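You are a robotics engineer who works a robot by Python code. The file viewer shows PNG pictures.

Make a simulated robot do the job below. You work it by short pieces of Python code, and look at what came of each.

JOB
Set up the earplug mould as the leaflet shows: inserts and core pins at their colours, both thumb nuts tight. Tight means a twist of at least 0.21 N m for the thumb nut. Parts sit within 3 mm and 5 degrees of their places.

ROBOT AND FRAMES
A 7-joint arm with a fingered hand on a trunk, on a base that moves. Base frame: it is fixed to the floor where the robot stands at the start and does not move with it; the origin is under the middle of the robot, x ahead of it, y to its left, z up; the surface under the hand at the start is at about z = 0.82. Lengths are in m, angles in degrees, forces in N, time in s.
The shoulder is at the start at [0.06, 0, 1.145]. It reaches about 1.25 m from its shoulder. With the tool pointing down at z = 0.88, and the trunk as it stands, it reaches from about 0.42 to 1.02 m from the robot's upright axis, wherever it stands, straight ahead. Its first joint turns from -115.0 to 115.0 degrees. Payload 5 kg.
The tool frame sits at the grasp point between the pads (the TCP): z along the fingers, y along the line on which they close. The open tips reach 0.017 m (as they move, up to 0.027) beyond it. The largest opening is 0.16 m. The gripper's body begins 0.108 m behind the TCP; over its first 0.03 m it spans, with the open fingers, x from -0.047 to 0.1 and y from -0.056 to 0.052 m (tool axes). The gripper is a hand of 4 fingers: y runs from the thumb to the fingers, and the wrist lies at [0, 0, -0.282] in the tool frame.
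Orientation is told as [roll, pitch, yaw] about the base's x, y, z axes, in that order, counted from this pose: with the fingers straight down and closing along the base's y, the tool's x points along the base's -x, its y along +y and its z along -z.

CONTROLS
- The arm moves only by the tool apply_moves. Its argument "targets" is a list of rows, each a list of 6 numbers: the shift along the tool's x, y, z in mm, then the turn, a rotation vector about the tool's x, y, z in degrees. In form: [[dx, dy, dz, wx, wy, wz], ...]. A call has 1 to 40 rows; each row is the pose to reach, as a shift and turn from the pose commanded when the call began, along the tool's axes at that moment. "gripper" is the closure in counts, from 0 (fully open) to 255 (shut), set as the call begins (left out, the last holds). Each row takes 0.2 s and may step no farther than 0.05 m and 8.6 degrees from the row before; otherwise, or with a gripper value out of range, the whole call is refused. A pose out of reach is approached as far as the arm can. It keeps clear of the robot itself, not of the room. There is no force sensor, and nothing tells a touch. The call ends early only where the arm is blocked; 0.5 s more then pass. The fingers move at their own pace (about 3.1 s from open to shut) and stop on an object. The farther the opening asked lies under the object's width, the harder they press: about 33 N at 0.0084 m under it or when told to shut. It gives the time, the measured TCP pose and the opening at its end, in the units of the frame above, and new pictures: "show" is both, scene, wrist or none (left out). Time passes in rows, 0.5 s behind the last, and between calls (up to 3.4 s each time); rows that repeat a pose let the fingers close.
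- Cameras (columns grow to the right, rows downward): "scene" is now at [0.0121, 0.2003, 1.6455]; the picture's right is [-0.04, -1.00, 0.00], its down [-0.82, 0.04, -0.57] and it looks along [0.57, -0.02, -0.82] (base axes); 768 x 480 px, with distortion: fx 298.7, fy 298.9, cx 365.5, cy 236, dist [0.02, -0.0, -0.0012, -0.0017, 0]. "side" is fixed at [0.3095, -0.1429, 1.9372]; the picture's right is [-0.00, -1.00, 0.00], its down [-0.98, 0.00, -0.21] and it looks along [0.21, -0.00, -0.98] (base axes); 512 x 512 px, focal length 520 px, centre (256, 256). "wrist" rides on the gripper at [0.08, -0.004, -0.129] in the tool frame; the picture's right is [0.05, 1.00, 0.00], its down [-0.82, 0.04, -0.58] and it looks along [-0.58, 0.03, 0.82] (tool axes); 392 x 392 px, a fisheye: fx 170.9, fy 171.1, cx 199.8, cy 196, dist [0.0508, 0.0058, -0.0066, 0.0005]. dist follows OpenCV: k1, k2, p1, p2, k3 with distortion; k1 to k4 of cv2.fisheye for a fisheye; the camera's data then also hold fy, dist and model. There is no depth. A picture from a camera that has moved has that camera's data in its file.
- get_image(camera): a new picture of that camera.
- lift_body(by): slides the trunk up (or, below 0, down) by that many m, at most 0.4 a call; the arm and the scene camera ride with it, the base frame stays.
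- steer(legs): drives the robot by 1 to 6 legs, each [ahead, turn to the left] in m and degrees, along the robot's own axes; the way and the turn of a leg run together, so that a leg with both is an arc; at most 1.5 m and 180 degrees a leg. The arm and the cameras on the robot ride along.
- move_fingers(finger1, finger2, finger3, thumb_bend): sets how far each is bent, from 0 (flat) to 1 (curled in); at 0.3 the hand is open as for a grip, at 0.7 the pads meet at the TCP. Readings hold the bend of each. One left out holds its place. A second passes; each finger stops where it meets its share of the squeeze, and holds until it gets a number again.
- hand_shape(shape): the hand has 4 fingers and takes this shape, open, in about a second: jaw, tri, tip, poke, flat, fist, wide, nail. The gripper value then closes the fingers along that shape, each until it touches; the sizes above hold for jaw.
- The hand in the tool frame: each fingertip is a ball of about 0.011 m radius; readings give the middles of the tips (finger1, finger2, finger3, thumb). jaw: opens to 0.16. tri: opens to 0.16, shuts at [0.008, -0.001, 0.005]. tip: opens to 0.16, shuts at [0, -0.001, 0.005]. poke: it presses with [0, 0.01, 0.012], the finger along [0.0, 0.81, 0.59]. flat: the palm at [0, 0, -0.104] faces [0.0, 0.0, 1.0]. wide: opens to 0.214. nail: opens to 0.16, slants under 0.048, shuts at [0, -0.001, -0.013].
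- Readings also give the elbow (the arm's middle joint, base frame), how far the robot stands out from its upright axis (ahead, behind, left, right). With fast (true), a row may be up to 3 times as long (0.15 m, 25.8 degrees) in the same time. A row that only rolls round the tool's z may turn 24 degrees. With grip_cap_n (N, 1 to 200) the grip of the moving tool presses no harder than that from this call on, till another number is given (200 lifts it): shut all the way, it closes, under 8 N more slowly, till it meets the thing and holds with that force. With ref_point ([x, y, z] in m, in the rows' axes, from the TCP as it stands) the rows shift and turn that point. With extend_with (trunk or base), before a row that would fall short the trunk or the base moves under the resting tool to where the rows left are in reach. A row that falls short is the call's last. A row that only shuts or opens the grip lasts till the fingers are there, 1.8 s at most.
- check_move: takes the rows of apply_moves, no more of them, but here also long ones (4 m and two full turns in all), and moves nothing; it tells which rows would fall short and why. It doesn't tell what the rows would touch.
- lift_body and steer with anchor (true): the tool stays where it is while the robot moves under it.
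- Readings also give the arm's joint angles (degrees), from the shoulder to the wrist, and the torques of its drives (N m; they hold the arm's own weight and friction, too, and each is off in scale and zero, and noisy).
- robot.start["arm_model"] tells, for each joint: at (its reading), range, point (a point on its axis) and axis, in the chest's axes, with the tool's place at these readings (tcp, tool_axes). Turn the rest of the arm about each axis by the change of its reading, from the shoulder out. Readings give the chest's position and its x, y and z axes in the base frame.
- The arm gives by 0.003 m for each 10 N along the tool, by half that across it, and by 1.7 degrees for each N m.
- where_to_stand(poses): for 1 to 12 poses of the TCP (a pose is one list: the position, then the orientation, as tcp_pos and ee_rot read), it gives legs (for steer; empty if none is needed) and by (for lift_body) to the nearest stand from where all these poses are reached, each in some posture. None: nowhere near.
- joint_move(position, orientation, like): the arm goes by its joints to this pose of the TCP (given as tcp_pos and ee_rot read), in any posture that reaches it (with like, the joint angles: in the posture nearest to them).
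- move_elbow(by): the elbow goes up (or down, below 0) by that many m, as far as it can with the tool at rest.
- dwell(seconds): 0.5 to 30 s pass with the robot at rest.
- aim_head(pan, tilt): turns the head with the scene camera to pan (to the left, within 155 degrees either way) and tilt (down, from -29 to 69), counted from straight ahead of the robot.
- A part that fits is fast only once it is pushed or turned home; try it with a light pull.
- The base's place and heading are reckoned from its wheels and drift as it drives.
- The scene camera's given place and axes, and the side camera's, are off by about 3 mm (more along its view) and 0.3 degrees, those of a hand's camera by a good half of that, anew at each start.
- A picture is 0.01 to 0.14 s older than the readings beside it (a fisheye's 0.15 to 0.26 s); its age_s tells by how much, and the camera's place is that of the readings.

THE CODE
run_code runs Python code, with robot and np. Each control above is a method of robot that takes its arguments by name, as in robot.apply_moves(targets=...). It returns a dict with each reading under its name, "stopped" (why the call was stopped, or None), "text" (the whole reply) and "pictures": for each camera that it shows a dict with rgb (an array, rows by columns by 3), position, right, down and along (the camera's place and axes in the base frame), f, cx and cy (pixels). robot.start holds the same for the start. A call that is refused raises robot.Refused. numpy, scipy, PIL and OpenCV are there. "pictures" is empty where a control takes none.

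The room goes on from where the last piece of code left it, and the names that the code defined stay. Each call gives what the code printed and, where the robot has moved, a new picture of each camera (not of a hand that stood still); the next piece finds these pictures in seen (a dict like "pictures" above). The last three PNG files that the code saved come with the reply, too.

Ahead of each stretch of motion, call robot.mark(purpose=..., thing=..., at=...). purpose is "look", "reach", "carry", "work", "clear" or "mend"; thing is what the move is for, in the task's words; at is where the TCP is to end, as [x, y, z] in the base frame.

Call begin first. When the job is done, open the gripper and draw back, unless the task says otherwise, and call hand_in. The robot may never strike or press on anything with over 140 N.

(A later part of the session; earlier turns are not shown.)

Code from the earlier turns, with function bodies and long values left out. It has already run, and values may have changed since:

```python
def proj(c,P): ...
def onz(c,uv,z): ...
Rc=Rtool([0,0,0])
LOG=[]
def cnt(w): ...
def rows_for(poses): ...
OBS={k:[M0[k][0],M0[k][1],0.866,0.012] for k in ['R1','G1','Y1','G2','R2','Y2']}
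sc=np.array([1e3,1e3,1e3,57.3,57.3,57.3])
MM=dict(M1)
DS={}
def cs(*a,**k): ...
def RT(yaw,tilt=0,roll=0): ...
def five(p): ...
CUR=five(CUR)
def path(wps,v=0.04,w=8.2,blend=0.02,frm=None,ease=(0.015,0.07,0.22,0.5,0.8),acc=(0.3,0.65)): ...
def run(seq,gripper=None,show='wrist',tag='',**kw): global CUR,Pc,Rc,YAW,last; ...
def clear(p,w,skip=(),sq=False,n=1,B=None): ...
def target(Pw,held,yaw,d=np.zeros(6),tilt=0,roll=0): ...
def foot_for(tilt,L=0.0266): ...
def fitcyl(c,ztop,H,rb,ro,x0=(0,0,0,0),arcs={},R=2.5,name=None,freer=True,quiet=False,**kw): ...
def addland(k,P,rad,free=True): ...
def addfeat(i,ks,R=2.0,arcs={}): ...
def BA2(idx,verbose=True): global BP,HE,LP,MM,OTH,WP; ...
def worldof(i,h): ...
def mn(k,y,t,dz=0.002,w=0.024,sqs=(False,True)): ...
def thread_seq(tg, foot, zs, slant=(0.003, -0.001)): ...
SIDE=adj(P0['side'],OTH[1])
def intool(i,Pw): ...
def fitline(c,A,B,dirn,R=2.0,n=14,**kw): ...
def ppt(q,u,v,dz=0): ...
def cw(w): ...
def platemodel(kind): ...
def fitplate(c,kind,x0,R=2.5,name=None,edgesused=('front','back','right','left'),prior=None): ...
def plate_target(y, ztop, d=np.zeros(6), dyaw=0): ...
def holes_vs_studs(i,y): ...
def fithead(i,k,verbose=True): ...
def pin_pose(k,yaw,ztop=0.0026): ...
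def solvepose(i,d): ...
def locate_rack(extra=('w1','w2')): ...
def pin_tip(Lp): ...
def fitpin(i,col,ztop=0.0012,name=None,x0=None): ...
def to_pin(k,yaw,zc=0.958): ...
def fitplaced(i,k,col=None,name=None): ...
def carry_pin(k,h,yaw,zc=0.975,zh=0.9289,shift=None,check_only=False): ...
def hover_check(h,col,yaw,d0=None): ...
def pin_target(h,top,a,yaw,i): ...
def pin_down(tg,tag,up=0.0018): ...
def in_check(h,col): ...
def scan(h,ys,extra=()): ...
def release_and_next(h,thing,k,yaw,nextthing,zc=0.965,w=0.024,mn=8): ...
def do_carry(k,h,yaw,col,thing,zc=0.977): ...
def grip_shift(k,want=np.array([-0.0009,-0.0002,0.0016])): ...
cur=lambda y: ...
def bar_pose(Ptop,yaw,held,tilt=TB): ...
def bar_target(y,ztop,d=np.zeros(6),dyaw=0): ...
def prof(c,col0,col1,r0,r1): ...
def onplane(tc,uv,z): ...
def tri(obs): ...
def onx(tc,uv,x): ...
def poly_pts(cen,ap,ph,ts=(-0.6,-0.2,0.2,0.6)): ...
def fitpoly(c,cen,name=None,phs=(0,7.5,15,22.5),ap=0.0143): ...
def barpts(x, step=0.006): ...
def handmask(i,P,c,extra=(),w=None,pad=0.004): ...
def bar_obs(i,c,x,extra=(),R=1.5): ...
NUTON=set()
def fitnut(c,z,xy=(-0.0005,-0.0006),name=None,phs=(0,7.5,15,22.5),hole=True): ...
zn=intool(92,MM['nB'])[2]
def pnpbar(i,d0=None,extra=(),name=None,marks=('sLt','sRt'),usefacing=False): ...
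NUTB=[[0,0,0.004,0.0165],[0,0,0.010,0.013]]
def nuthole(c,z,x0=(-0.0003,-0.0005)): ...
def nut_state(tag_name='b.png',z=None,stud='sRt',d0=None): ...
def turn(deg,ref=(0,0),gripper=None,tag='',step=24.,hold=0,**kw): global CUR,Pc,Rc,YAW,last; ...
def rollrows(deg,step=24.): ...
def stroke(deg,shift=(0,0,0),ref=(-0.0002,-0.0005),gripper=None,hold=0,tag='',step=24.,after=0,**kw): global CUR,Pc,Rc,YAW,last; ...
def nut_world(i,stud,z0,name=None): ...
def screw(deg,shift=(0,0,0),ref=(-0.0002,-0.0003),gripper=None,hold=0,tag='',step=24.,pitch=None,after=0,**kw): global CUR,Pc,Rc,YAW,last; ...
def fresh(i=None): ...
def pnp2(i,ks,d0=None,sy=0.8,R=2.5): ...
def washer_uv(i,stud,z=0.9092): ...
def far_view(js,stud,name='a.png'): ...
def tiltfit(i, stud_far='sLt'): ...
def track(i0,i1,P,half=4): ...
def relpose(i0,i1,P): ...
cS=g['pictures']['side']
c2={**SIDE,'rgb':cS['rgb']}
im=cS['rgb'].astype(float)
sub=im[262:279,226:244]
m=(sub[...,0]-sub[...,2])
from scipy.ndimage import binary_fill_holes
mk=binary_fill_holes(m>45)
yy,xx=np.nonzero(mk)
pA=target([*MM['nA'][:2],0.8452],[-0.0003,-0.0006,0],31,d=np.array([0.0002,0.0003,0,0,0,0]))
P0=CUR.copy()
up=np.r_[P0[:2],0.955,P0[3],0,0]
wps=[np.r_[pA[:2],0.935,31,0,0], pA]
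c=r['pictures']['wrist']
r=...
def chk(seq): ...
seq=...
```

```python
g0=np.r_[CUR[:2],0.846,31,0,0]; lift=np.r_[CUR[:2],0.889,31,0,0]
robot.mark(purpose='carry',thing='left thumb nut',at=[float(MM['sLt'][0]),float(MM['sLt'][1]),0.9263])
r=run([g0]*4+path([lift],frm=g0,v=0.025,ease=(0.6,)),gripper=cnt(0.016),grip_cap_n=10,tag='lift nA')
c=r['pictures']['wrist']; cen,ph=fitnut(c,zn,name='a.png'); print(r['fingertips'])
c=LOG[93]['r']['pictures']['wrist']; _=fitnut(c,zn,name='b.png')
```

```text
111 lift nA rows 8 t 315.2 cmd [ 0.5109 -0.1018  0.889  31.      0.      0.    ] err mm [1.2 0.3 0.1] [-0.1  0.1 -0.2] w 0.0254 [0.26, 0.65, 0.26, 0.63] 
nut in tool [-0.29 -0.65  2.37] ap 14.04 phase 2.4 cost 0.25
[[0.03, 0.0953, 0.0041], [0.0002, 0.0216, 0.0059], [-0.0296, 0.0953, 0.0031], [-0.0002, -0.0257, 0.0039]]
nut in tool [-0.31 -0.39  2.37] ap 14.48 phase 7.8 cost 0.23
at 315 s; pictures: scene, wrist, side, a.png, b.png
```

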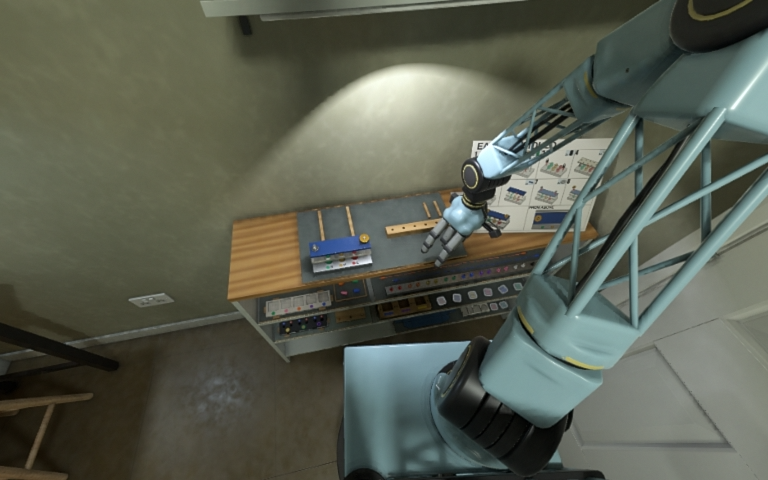

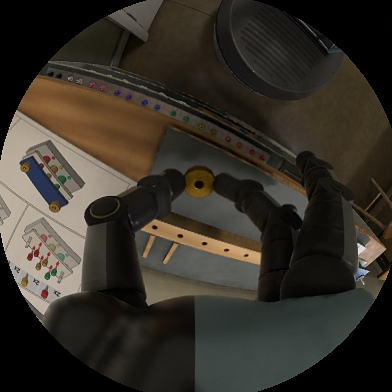

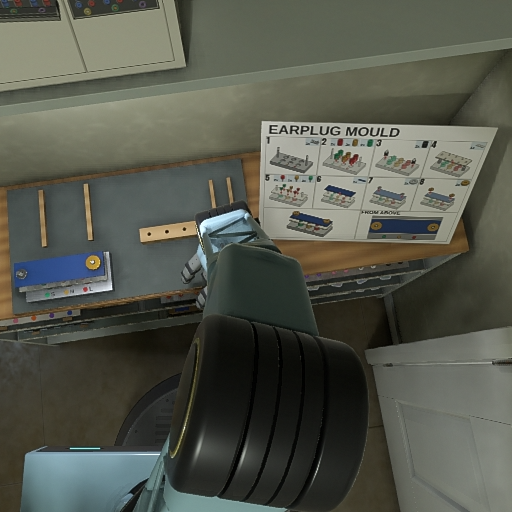

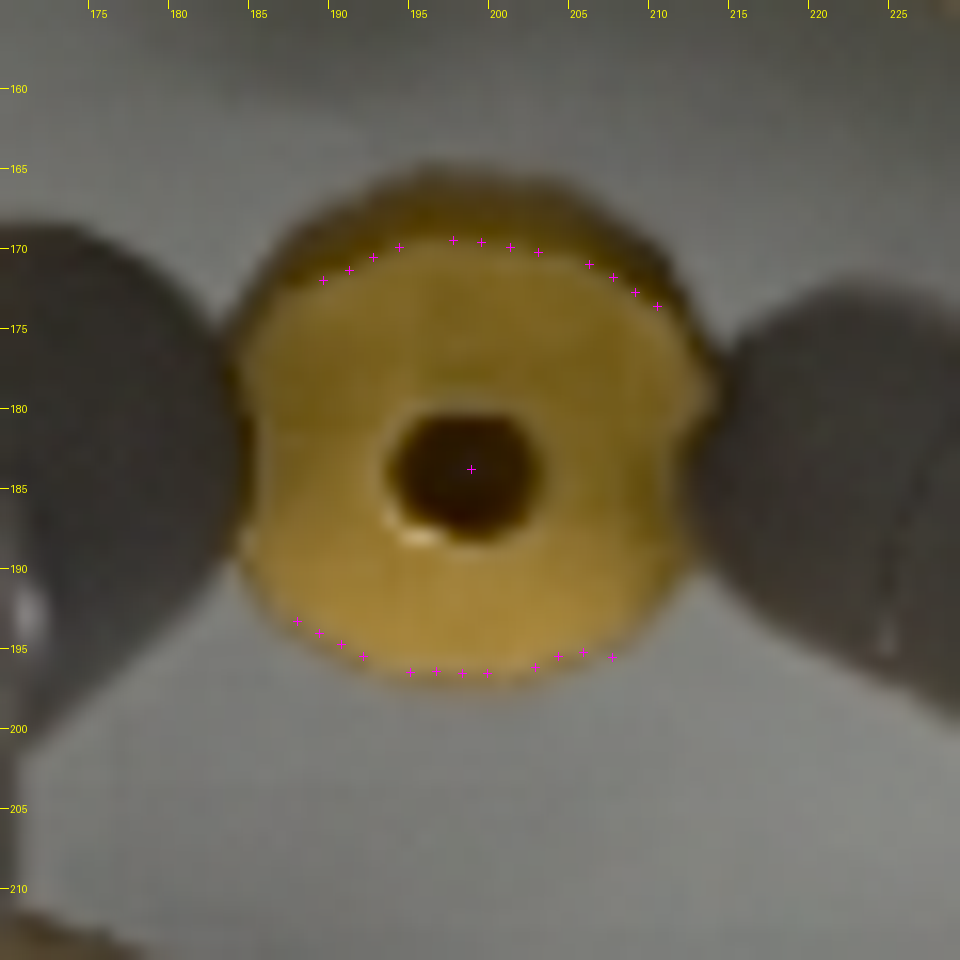

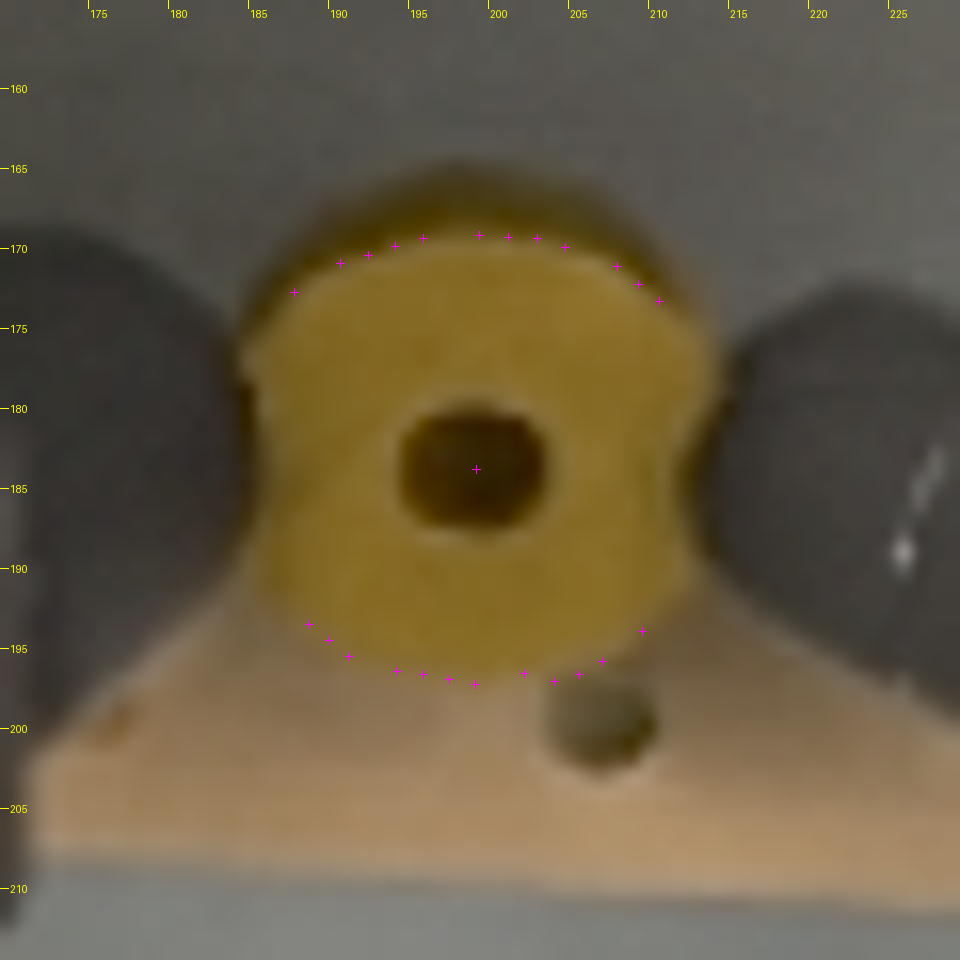

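```python
HN=np.array([-0.0003,-0.0007,0.])
pL=target([*MM['sLt'][:2],0.946],HN,116,d=np.array([-0.0004,0.0003,0,0,0,0]))
seq=path([np.r_[CUR[0],CUR[1]+0.06,0.966,45,0,0],np.r_[pL[:2],0.966,116,0,0],pL],blend=[0.06,0.018],acc=(0.5,))
print([cs(p,0.026,skip=('nA','mat'),sq=True) for p in seq]); print([round(p[2],3) for p in seq])
robot.mark(purpose='carry',thing='left thumb nut',at=[float(pL[0]),float(pL[1]),0.9263])
r=run(seq,tag='nA over sL'); i=len(LOG)-1
OBS.pop('nA',None)
print(NUTON)
d=pnpbar(i,extra=NUTB,name='b.png')
cen,ph=fitnut(r['pictures']['wrist'],zn,name='a.png')
print('nut world',worldof(i,cen),'stud',MM['sLt'])
```

```text
['76rack', '90rack', '103rack', '91bar', '80bar', '76nB', '49nB', '27nB', '27nB', '44bar', '44bar', '30sLt', '22sLt', '16sLt', '14sLt', '14sLt']
[np.float64(0.904), np.float64(0.935), np.float64(0.957), np.float64(0.965), np.float64(0.966), np.float64(0.966), np.float64(0.966), np.float64(0.966), np.float64(0.966), np.float64(0.966), np.float64(0.966), np.float64(0.966), np.float64(0.958), np.float64(0.949), np.float64(0.947), np.float64(0.946)]
112 nA over sL rows 16 t 318.7 cmd [  0.4922   0.3241   0.946  116.       0.       0.    ] err mm [ 1.2  0.9 -0.4] [0.  0.  0.1] w 0.0252 [0.27, 0.65, 0.27, 0.63] 
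set()
bar pose 112 [-1.21 -0.09  0.54 -0.01  0.04  0.15] n 52 [] med px 0.09
nut in tool [-0.51 -0.79  2.37] ap 14.62 phase 28.5 cost 0.2
nut world [0.4914 0.3248 0.9442] stud [0.4923 0.3249 0.9258]
at 319 s; pictures: scene, wrist, side, b.png, a.png
```

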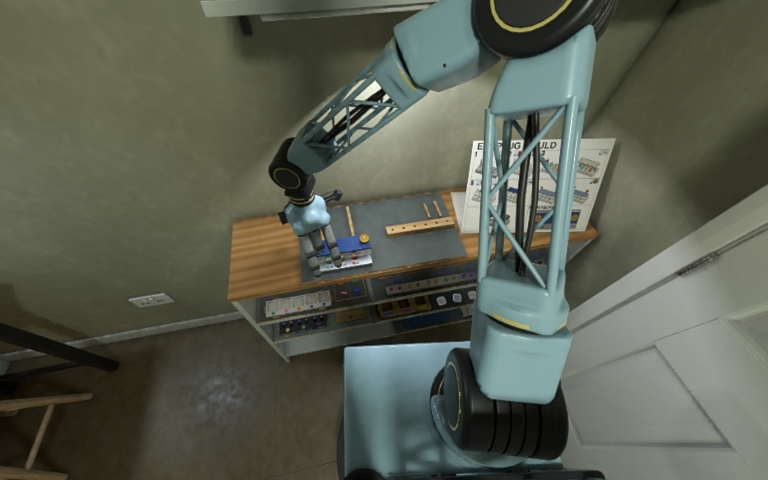

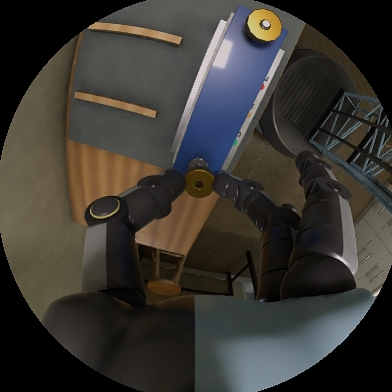

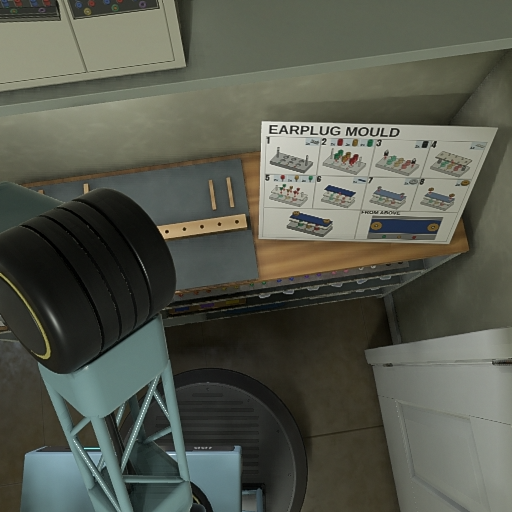

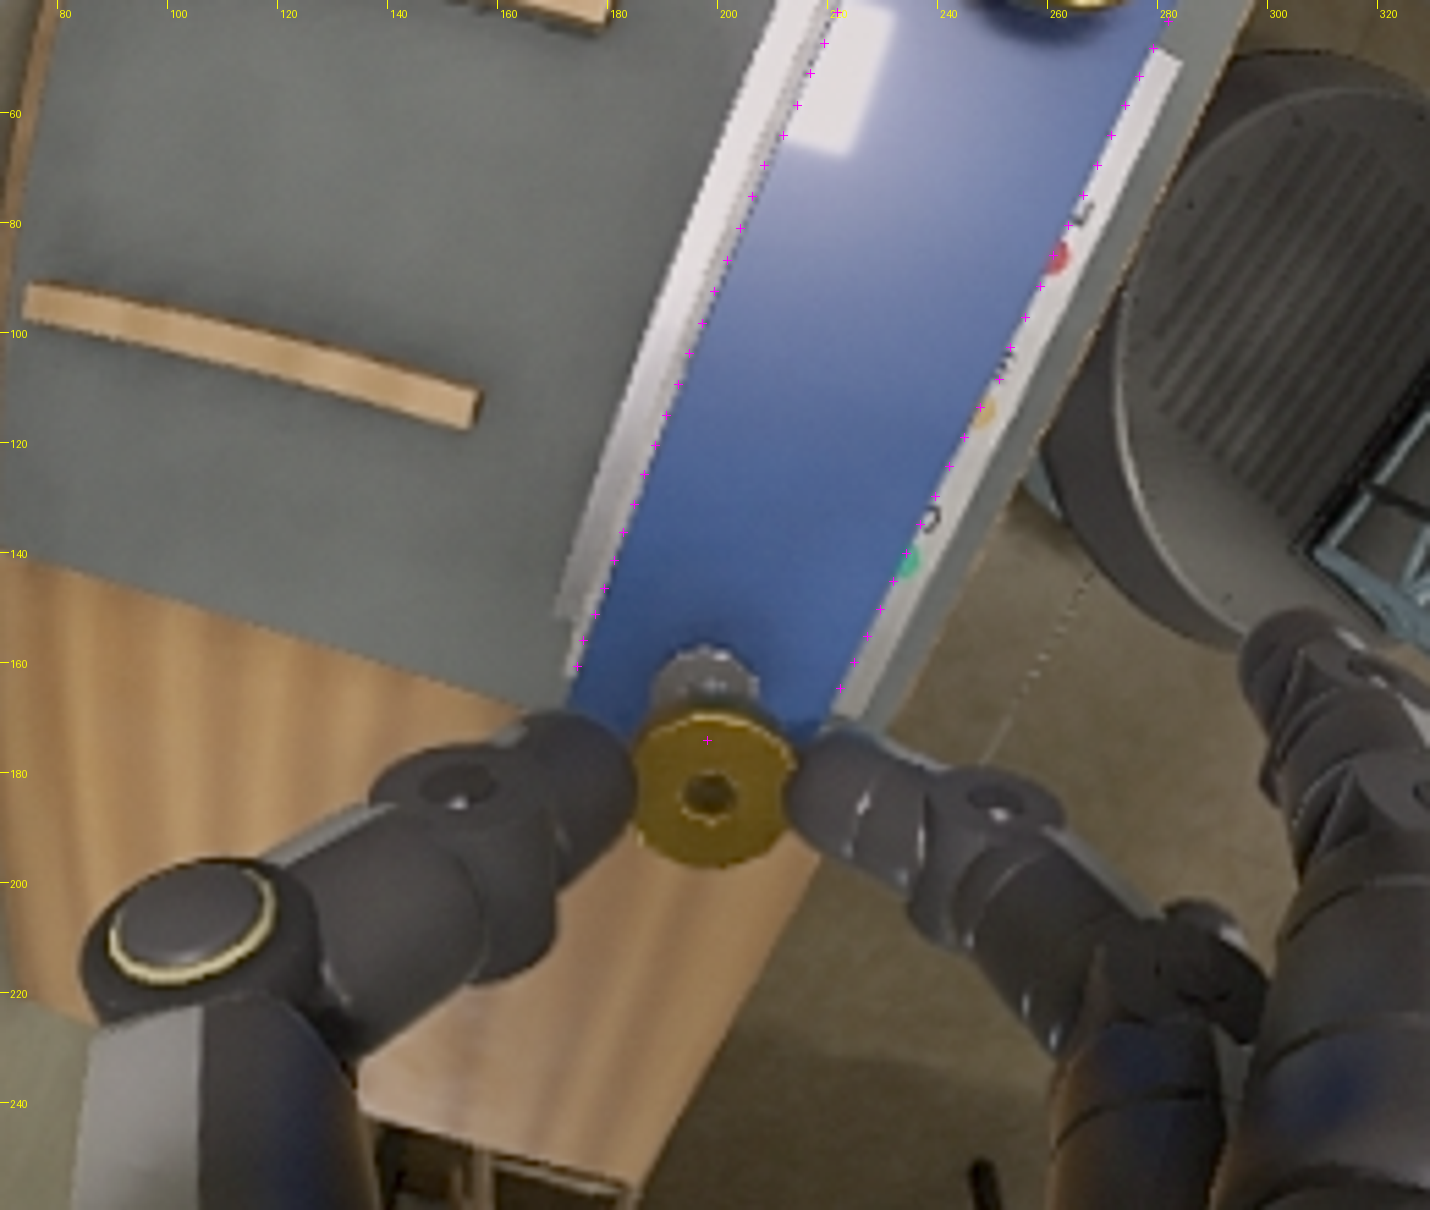

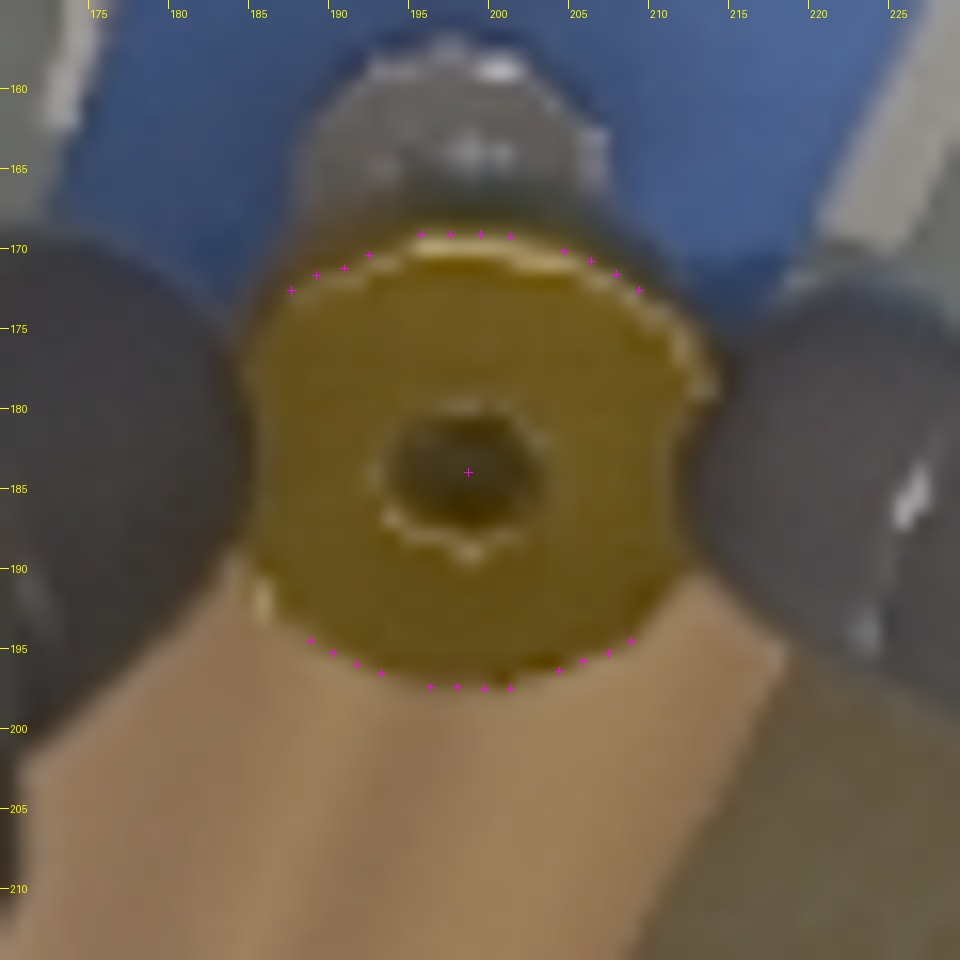

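```python
HN=np.array([-0.0004,-0.00075,0.])
pL=target([*MM['sLt'][:2],0.9355],HN,116,d=DS[112]*np.array([0.85,1,1,1,1,1]))
print(pL)
seq=[np.r_[pL[:2],z,116,0,0] for z in (0.9435,0.941,0.939,0.937,0.9355)]
r=run(seq,tag='nA on tip'); i=len(LOG)-1
d=pnpbar(i,d0=DS[112],extra=NUTB)
cen,ph=fitnut(r['pictures']['wrist'],zn,name='a.png')
print('nut world',worldof(i,cen),'stud',MM['sLt'],r['fingertips'])
```

```text
[  0.4928   0.3243   0.9355 116.       0.       0.    ]
113 nA on tip rows 5 t 320.1 cmd [  0.4928   0.3243   0.9355 116.       0.       0.    ] err mm [-0.1  0.3  0.6] [0.  0.  0.1] w 0.0258 [0.27, 0.65, 0.27, 0.63] 
bar pose 113 [-0.99 -0.08  0.6  -0.02  0.03  0.04] n 48 [] med px 0.11
nut in tool [-0.55 -0.69  2.37] ap 14.55 phase 2.5 cost 0.18
nut world [0.4922 0.3251 0.9337] stud [0.4923 0.3249 0.9258] [[0.0306, 0.0951, 0.0062], [0.0002, 0.0216, 0.0059], [-0.0292, 0.0947, 0.0052], [-0.0002, -0.0257, 0.0039]]
at 320 s; pictures: scene, wrist, side, a.png
```

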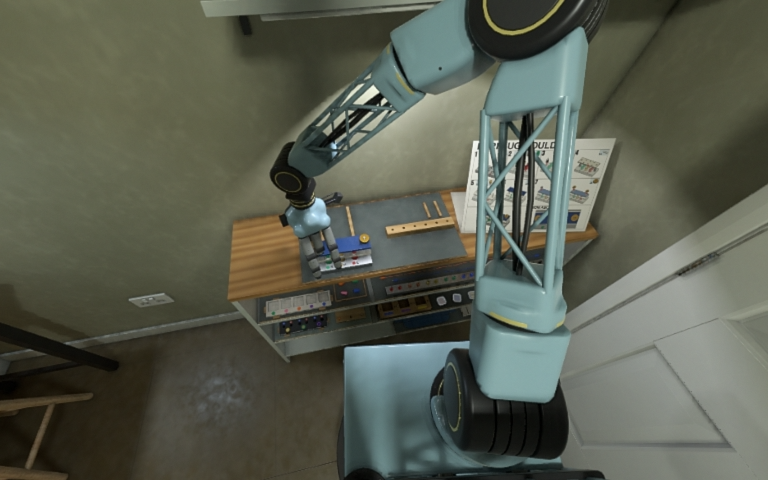

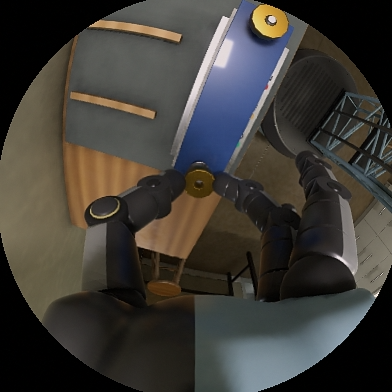

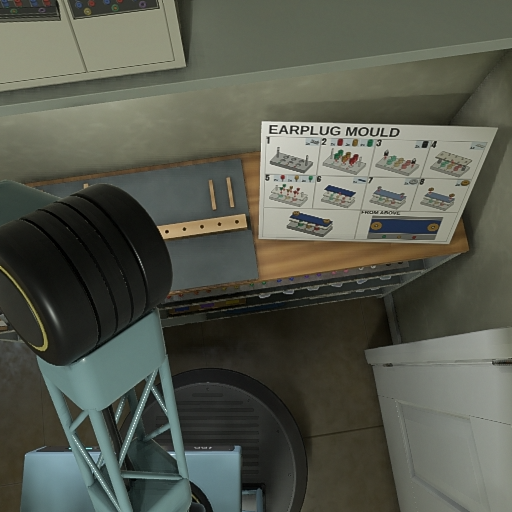

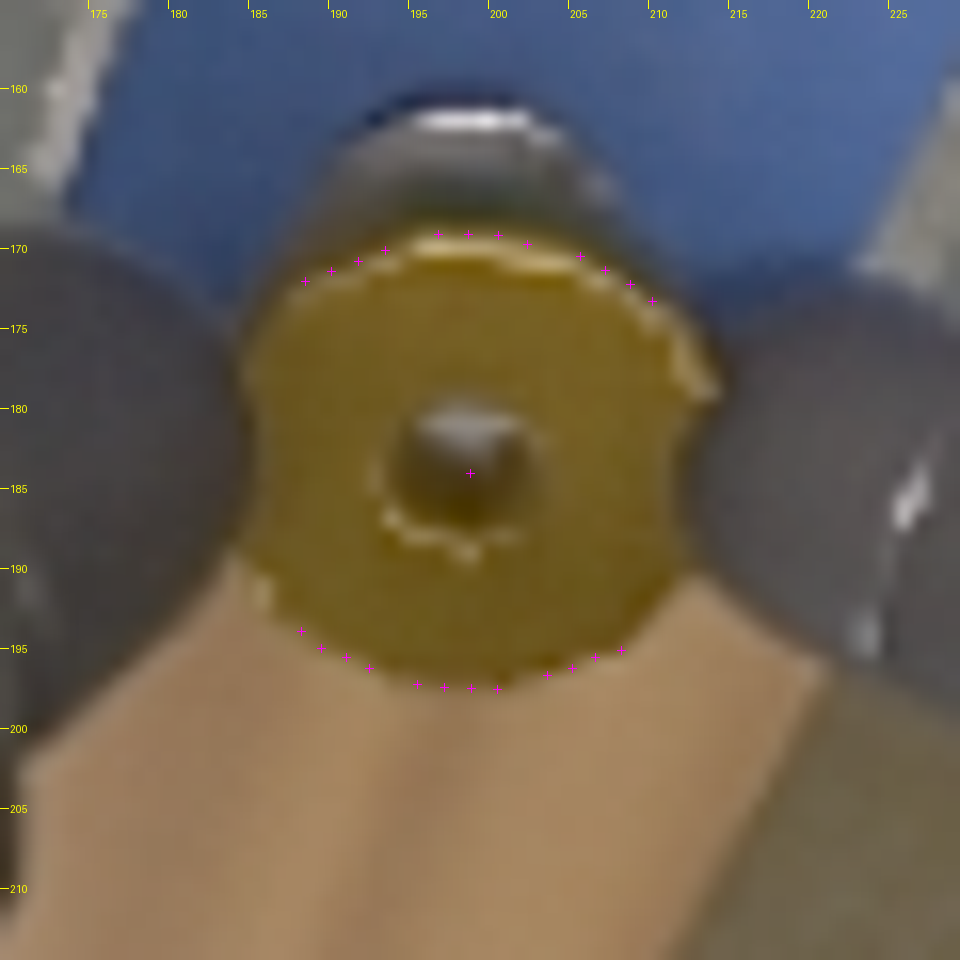

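```python
xy=CUR[:2]+np.array([0.0001,-0.0001])
seq=[np.r_[xy,z,116,0,0] for z in (0.933,0.9305,0.9285,0.927,0.9263)]
r=run(seq,tag='nA push'); i=len(LOG)-1
d=pnpbar(i,d0=DS[113],extra=NUTB)
cen,ph=fitnut(r['pictures']['wrist'],zn,name='a.png')
print('nut world',worldof(i,cen),'stud',MM['sLt'],r['fingertips'],r['joint torques'],r['joint angles'])
nut_world(i,'sLt',0.9277)
print(robot.check_move(targets=[[0,0,0,0,0,float(a)] for a in rollrows(360,24)])['text'])
```

```text
114 nA push rows 5 t 321.2 cmd [  0.4929   0.3242   0.9263 116.       0.       0.    ] err mm [1.  0.1 2.8] [0.  0.  0.1] w 0.0263 [0.27, 0.65, 0.27, 0.63] 
bar pose 114 [-1.25 -0.29  3.01 -0.05  0.02  0.07] n 46 ['sLt'] med px 0.09
nut in tool [-0.94 -0.7   2.37] ap 14.61 phase 3.7 cost 0.25
nut world [0.4919 0.3251 0.9269] stud [0.4923 0.3249 0.9258] [[0.0306, 0.0951, 0.0062], [-0.0004, 0.0212, 0.0051], [-0.0292, 0.0947, 0.0052], [-0.0002, -0.0257, 0.0039]] [0.25, -25.3, 9.51, -8.3, 0.24, -0.03, -0.27] [6.1, 37.8, 53.5, 121.5, -45.6, 43.6, -128.9]
nut top z 0.9275 miss 0.32 ap 14.5 flat normal 23.0 hand yaw mod 30 26.0 nut in tool [-0.61 -0.67  1.82] cost 0.45
every row is in reach
fingertips at the last pose, as now bent (base frame): [[0.422, 0.256, 0.921], [0.475, 0.315, 0.921], [0.395, 0.31, 0.921], [0.516, 0.335, 0.922]]
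at 321 s; pictures: scene, wrist, side, a.png
```

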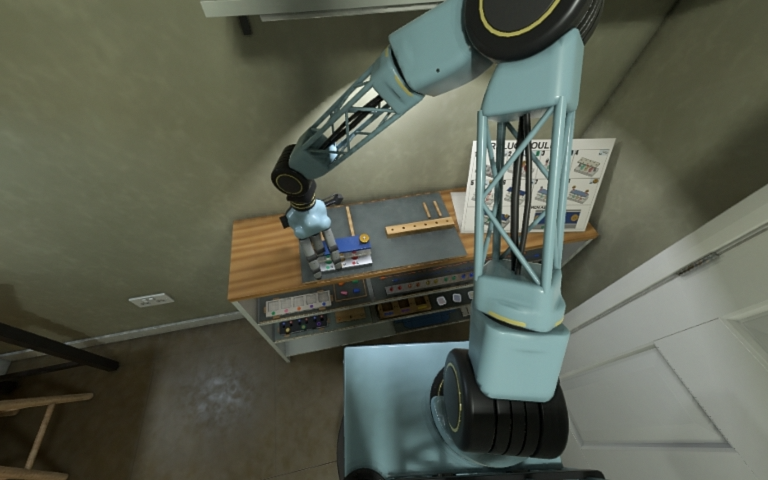

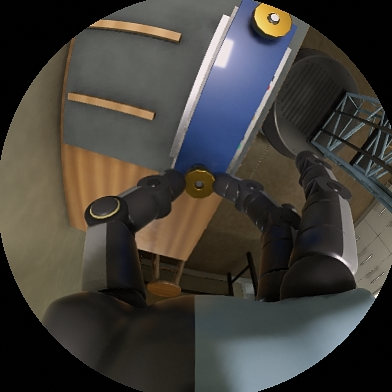

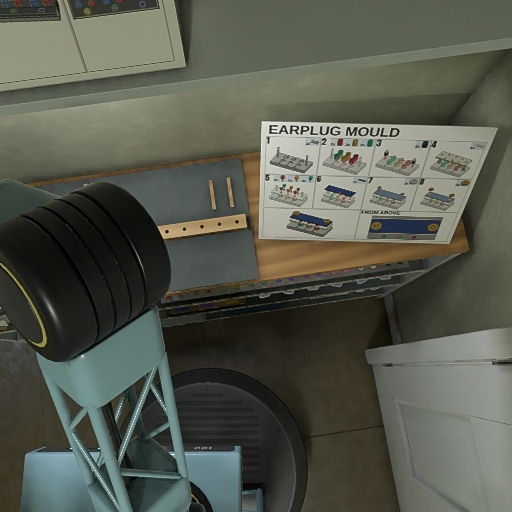

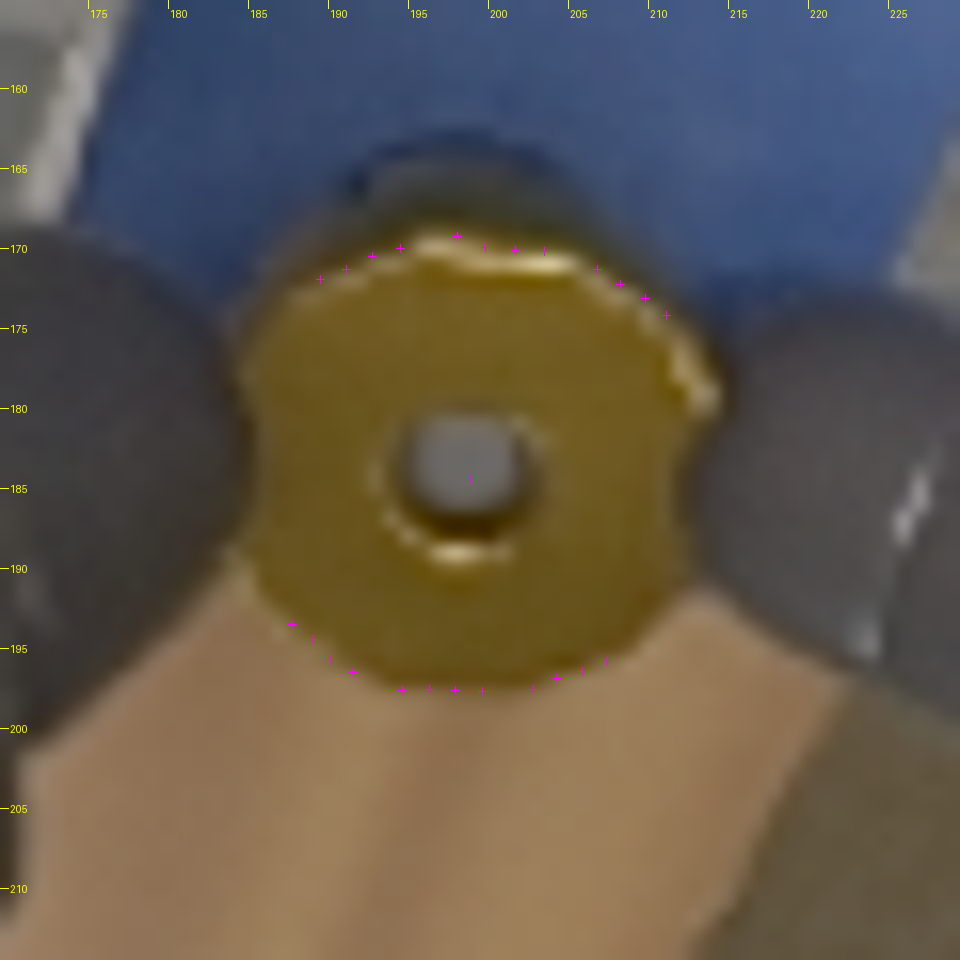

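```python
print('sweep clear',min((clear(np.r_[CUR[:2],0.9235,y,0,0],0.038,skip=('sLt','mat'))[0] for y in range(-244,117,6))),min((clear(np.r_[CUR[:2],0.9235,y,0,0],0.026,skip=('sLt','mat'),sq=True)[0] for y in range(-244,117,6))))
robot.mark(purpose='work',thing='left thumb nut',at=[float(v) for v in CUR[:3]])
r=turn(360,ref=(-0.0005,-0.0007),tag='turn L1'); i=len(LOG)-1
print(r['joint torques'],r['joint angles'])
d=pnpbar(i,d0=DS[114],extra=NUTB); nut_world(i,'sLt',0.9264,'a.png')
```

```text
sweep clear (1, 'bar') (1, 'bar')
115 turn L1 rows 16 t 325.1 cmd [   0.4929    0.3242    0.9263 -244.        0.        0.    ] err mm [0.5 0.9 3. ] [ 0.  -0.1 -0. ] w 0.0263 [0.27, 0.65, 0.27, 0.63] 
[0.48, -26.98, -3.83, -10.3, 0.26, 0.34, -0.14] [-68.0, 31.2, -37.8, 121.6, 31.9, 37.1, 162.2]
bar pose 115 [-0.73  0.44 -0.13  0.05 -0.12  0.57] n 27 ['sLt'] med px 0.23
nut top z 0.9262 miss 0.34 ap 14.49 flat normal 25.5 hand yaw mod 30 26.0 nut in tool [-0.21 -0.54 -0.05] cost 0.6
at 325 s; pictures: scene, wrist, side, a.png
```

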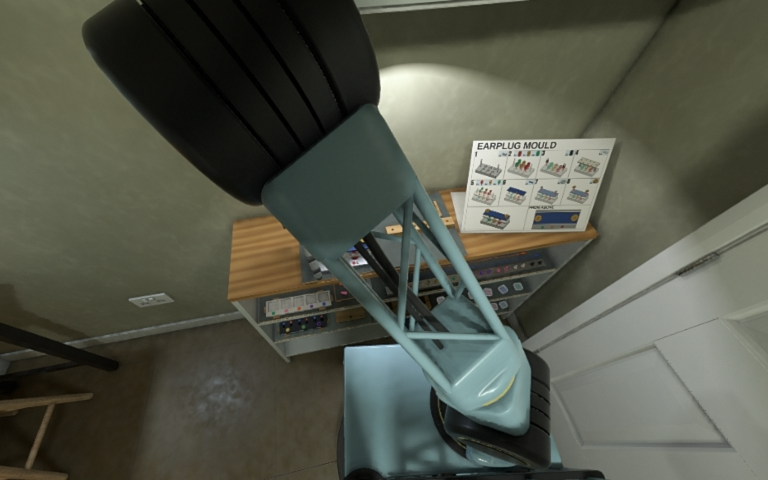

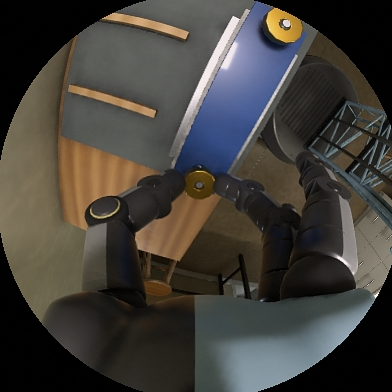

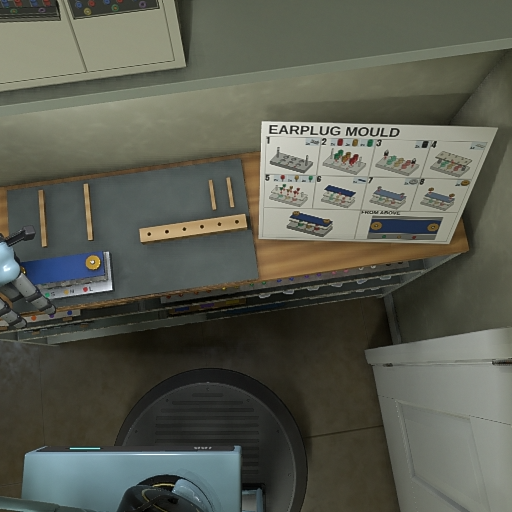

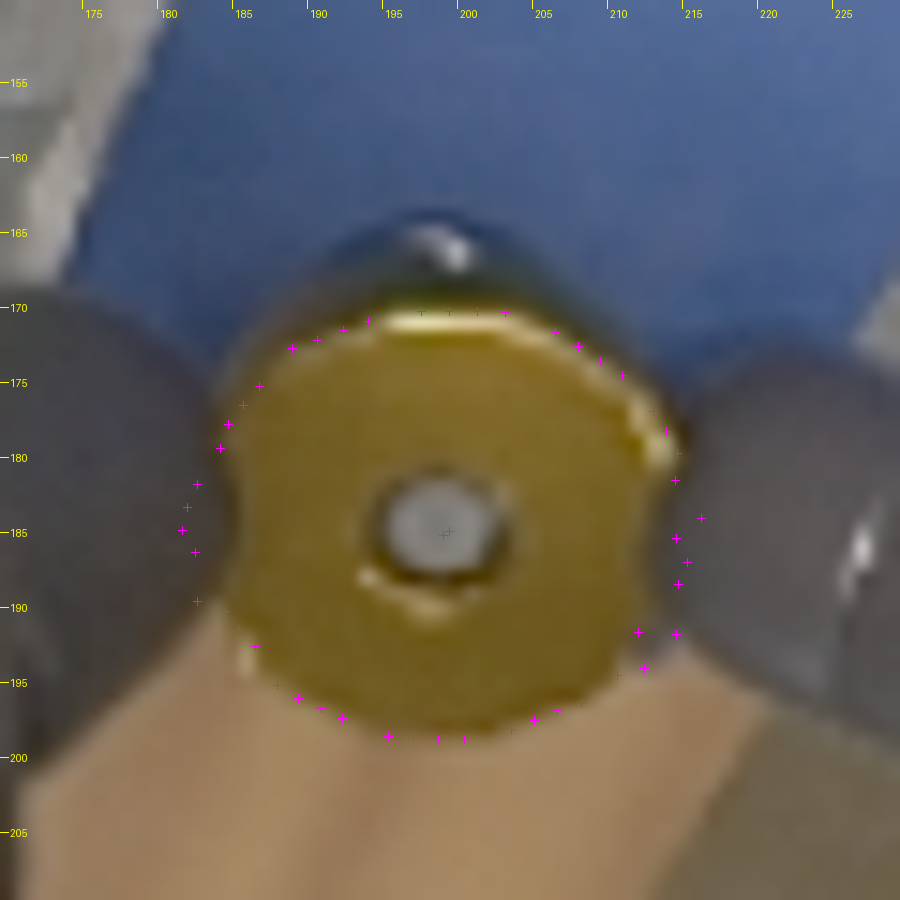

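```python
r=stroke(-360,gripper=cnt(0.038),hold=2,ref=(-0.0002,-0.0003),tag='back L1'); i=len(LOG)-1
d=pnpbar(i,d0=DS[113],extra=NUTB); X,ph=nut_world(i,'sLt',0.9264,'a.png')
for j in (100,102,104): print(j,LOG[j]['P'].round(4),LOG[j]['yaw'],(DS[j]*sc).round(2)); nut_world(j,'sRt',0.925)
for j in (101,103,105): print(j,LOG[j]['P'].round(4),LOG[j]['yaw'])
```

```text
116 back L1 rows 18 t 330.3 cmd [  0.4929   0.3242   0.9263 116.       0.       0.    ] err mm [0.5 0.7 0.8] [-0.4  0.   0.1] w 0.0375 [0.03, 0.61, 0.02, 0.6] tq [0.3, -28.06, 9.55, -9.62, 0.16, 0.24, -0.21] 
bar pose 116 [-0.8  -0.42  0.42 -0.03  0.03 -0.21] n 47 ['sLt'] med px 0.07
nut top z 0.9263 miss 0.3 ap 14.62 flat normal 22.1 hand yaw mod 30 26.0 nut in tool [-0.93 -0.34  0.45] cost 0.58
100 [0.5142 0.178  0.9263] 108.0 [-0.24  0.08 -1.23 -0.03 -0.02  0.23]
nut top z 0.9265 miss 0.31 ap 14.7 flat normal 21.2 hand yaw mod 30 26.0 nut in tool [-0.36  0.12 -1.46] cost 0.41
102 [0.5142 0.178  0.9253] 111.0 [-0.23 -0.07  0.63  0.03 -0.03  0.11]
nut top z 0.9252 miss 0.17 ap 14.55 flat normal 18.4 hand yaw mod 30 26.0 nut in tool [-0.52 -0.07  0.73] cost 0.44
104 [0.514  0.1781 0.923 ] 111.0 [-0.86  0.08  0.32 -0.07  0.    0.23]
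nut top z 0.9241 miss 0.12 ap 14.42 flat normal 19.8 hand yaw mod 30 26.0 nut in tool [ 0.04 -0.78 -0.8 ] cost 0.33
101 [0.5142 0.178  0.9253] -252.0
103 [0.514  0.1781 0.923 ] -249.0
105 [0.5147 0.1787 0.9223] -69.0
at 330 s; pictures: scene, wrist, side, a.png
```

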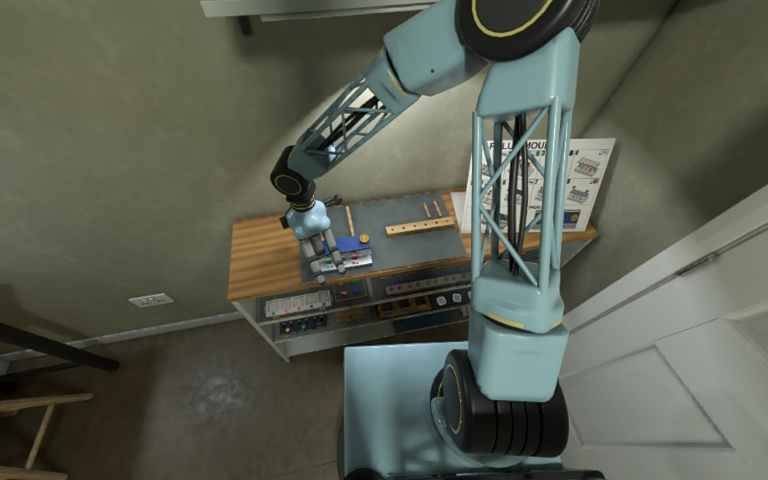

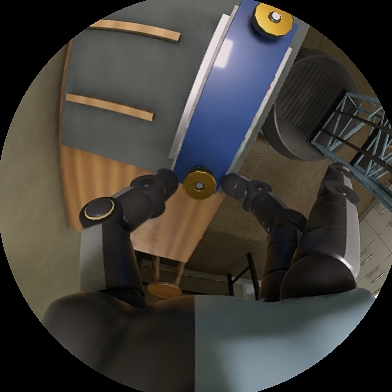

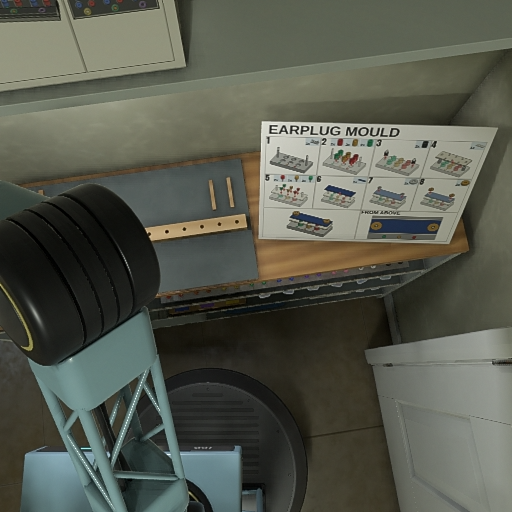

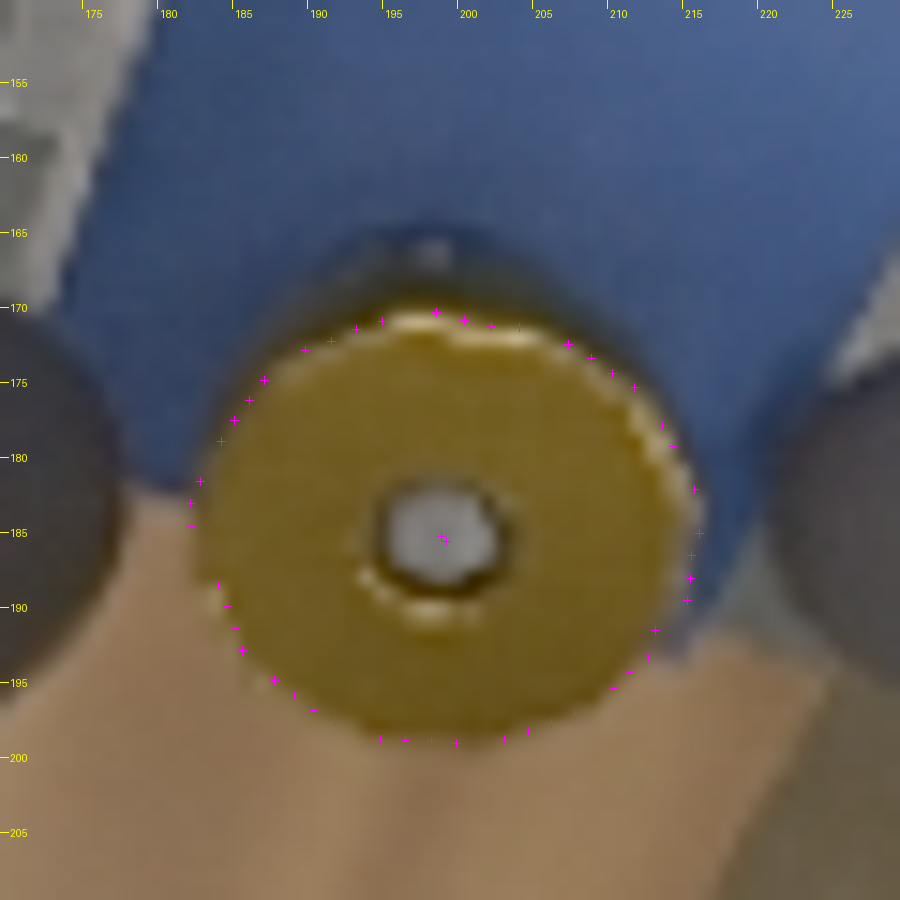

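```python
def nshift(i,X,zt=-0.0005,k=0.6):
    e=intool(i,X)-np.array([-0.0002,-0.0003,zt]); e[:2]*=k
    return Rc@e
sh=nshift(i,X); print(sh*1e3)
r=screw(360,shift=sh,gripper=cnt(0.016),hold=3,grip_cap_n=10,tag='turn L2')
if not r['stopped']:
    r=stroke(-357,gripper=cnt(0.038),hold=2,ref=(-0.0002,-0.0003),tag='back L2'); i=len(LOG)-1
    d=pnpbar(i,d0=DS[116],extra=NUTB); X,ph=nut_world(i,'sLt',0.9252,'a.png')
    if abs(X[2]-0.9251)<0.0006 and not r['stopped']:
        sh=nshift(i,X); print(sh*1e3)
        r=screw(360,shift=sh,gripper=cnt(0.016),hold=3,grip_cap_n=10,tag='turn L3'); i=len(LOG)-1
        d=pnpbar(i,d0=DS[115],extra=NUTB); X,ph=nut_world(i,'sLt',0.924,'b.png')
```

```text
[-0.1688  0.4041 -0.954 ]
117 turn L2 rows 19 t 334.9 cmd [   0.4927    0.3246    0.9241 -244.        0.        0.    ] err mm [ 0.3  0.5 -0.2] [-0.3 -0.1 -0.3] w 0.0237 [0.25, 0.65, 0.27, 0.64] tq [-0.76, -29.53, -3.91, -10.69, 0.16, 0.55, -0.25] 
118 back L2 rows 18 t 340.3 cmd [  0.4927   0.3247   0.9241 113.       0.       0.    ] err mm [ 0.8 -0.4 -0.3] [-0.2 -0.1  0.3] w 0.0378 [0.02, 0.6, 0.02, 0.61] tq [-0.29, -28.49, 9.53, -10.33, 0.14, 0.17, -0.23] 
bar pose 118 [-0.46  0.08  0.28 -0.01 -0.03 -0.02] n 43 ['sLt'] med px 0.13
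nut top z 0.9255 miss 0.26 ap 14.68 flat normal 24.1 hand yaw mod 30 23.0 nut in tool [-0.18  0.17 -1.12] cost 0.5
[-0.2558 -0.1245  0.617 ]
119 turn L3 rows 19 t 345.6 cmd [   0.4925    0.3245    0.9235 -247.        0.        0.    ] err mm [ 1.  -0.3  0.4] [ 0.1  0.1 -0.4] w 0.0243 [0.28, 0.65, 0.26, 0.64] tq [-0.36, -27.77, -5.21, -9.32, -0.24, 1.14, -0.23] 
bar pose 119 [-0.22 -0.03 -0.03 -0.01  0.   -0.04] n 43 [] med px 0.12
nut top z 0.9233 miss 0.36 ap 14.61 flat normal 24.1 hand yaw mod 30 23.0 nut in tool [-0.38  0.16  0.13] cost 0.31
at 346 s; pictures: scene, wrist, side, a.png, b.png
```

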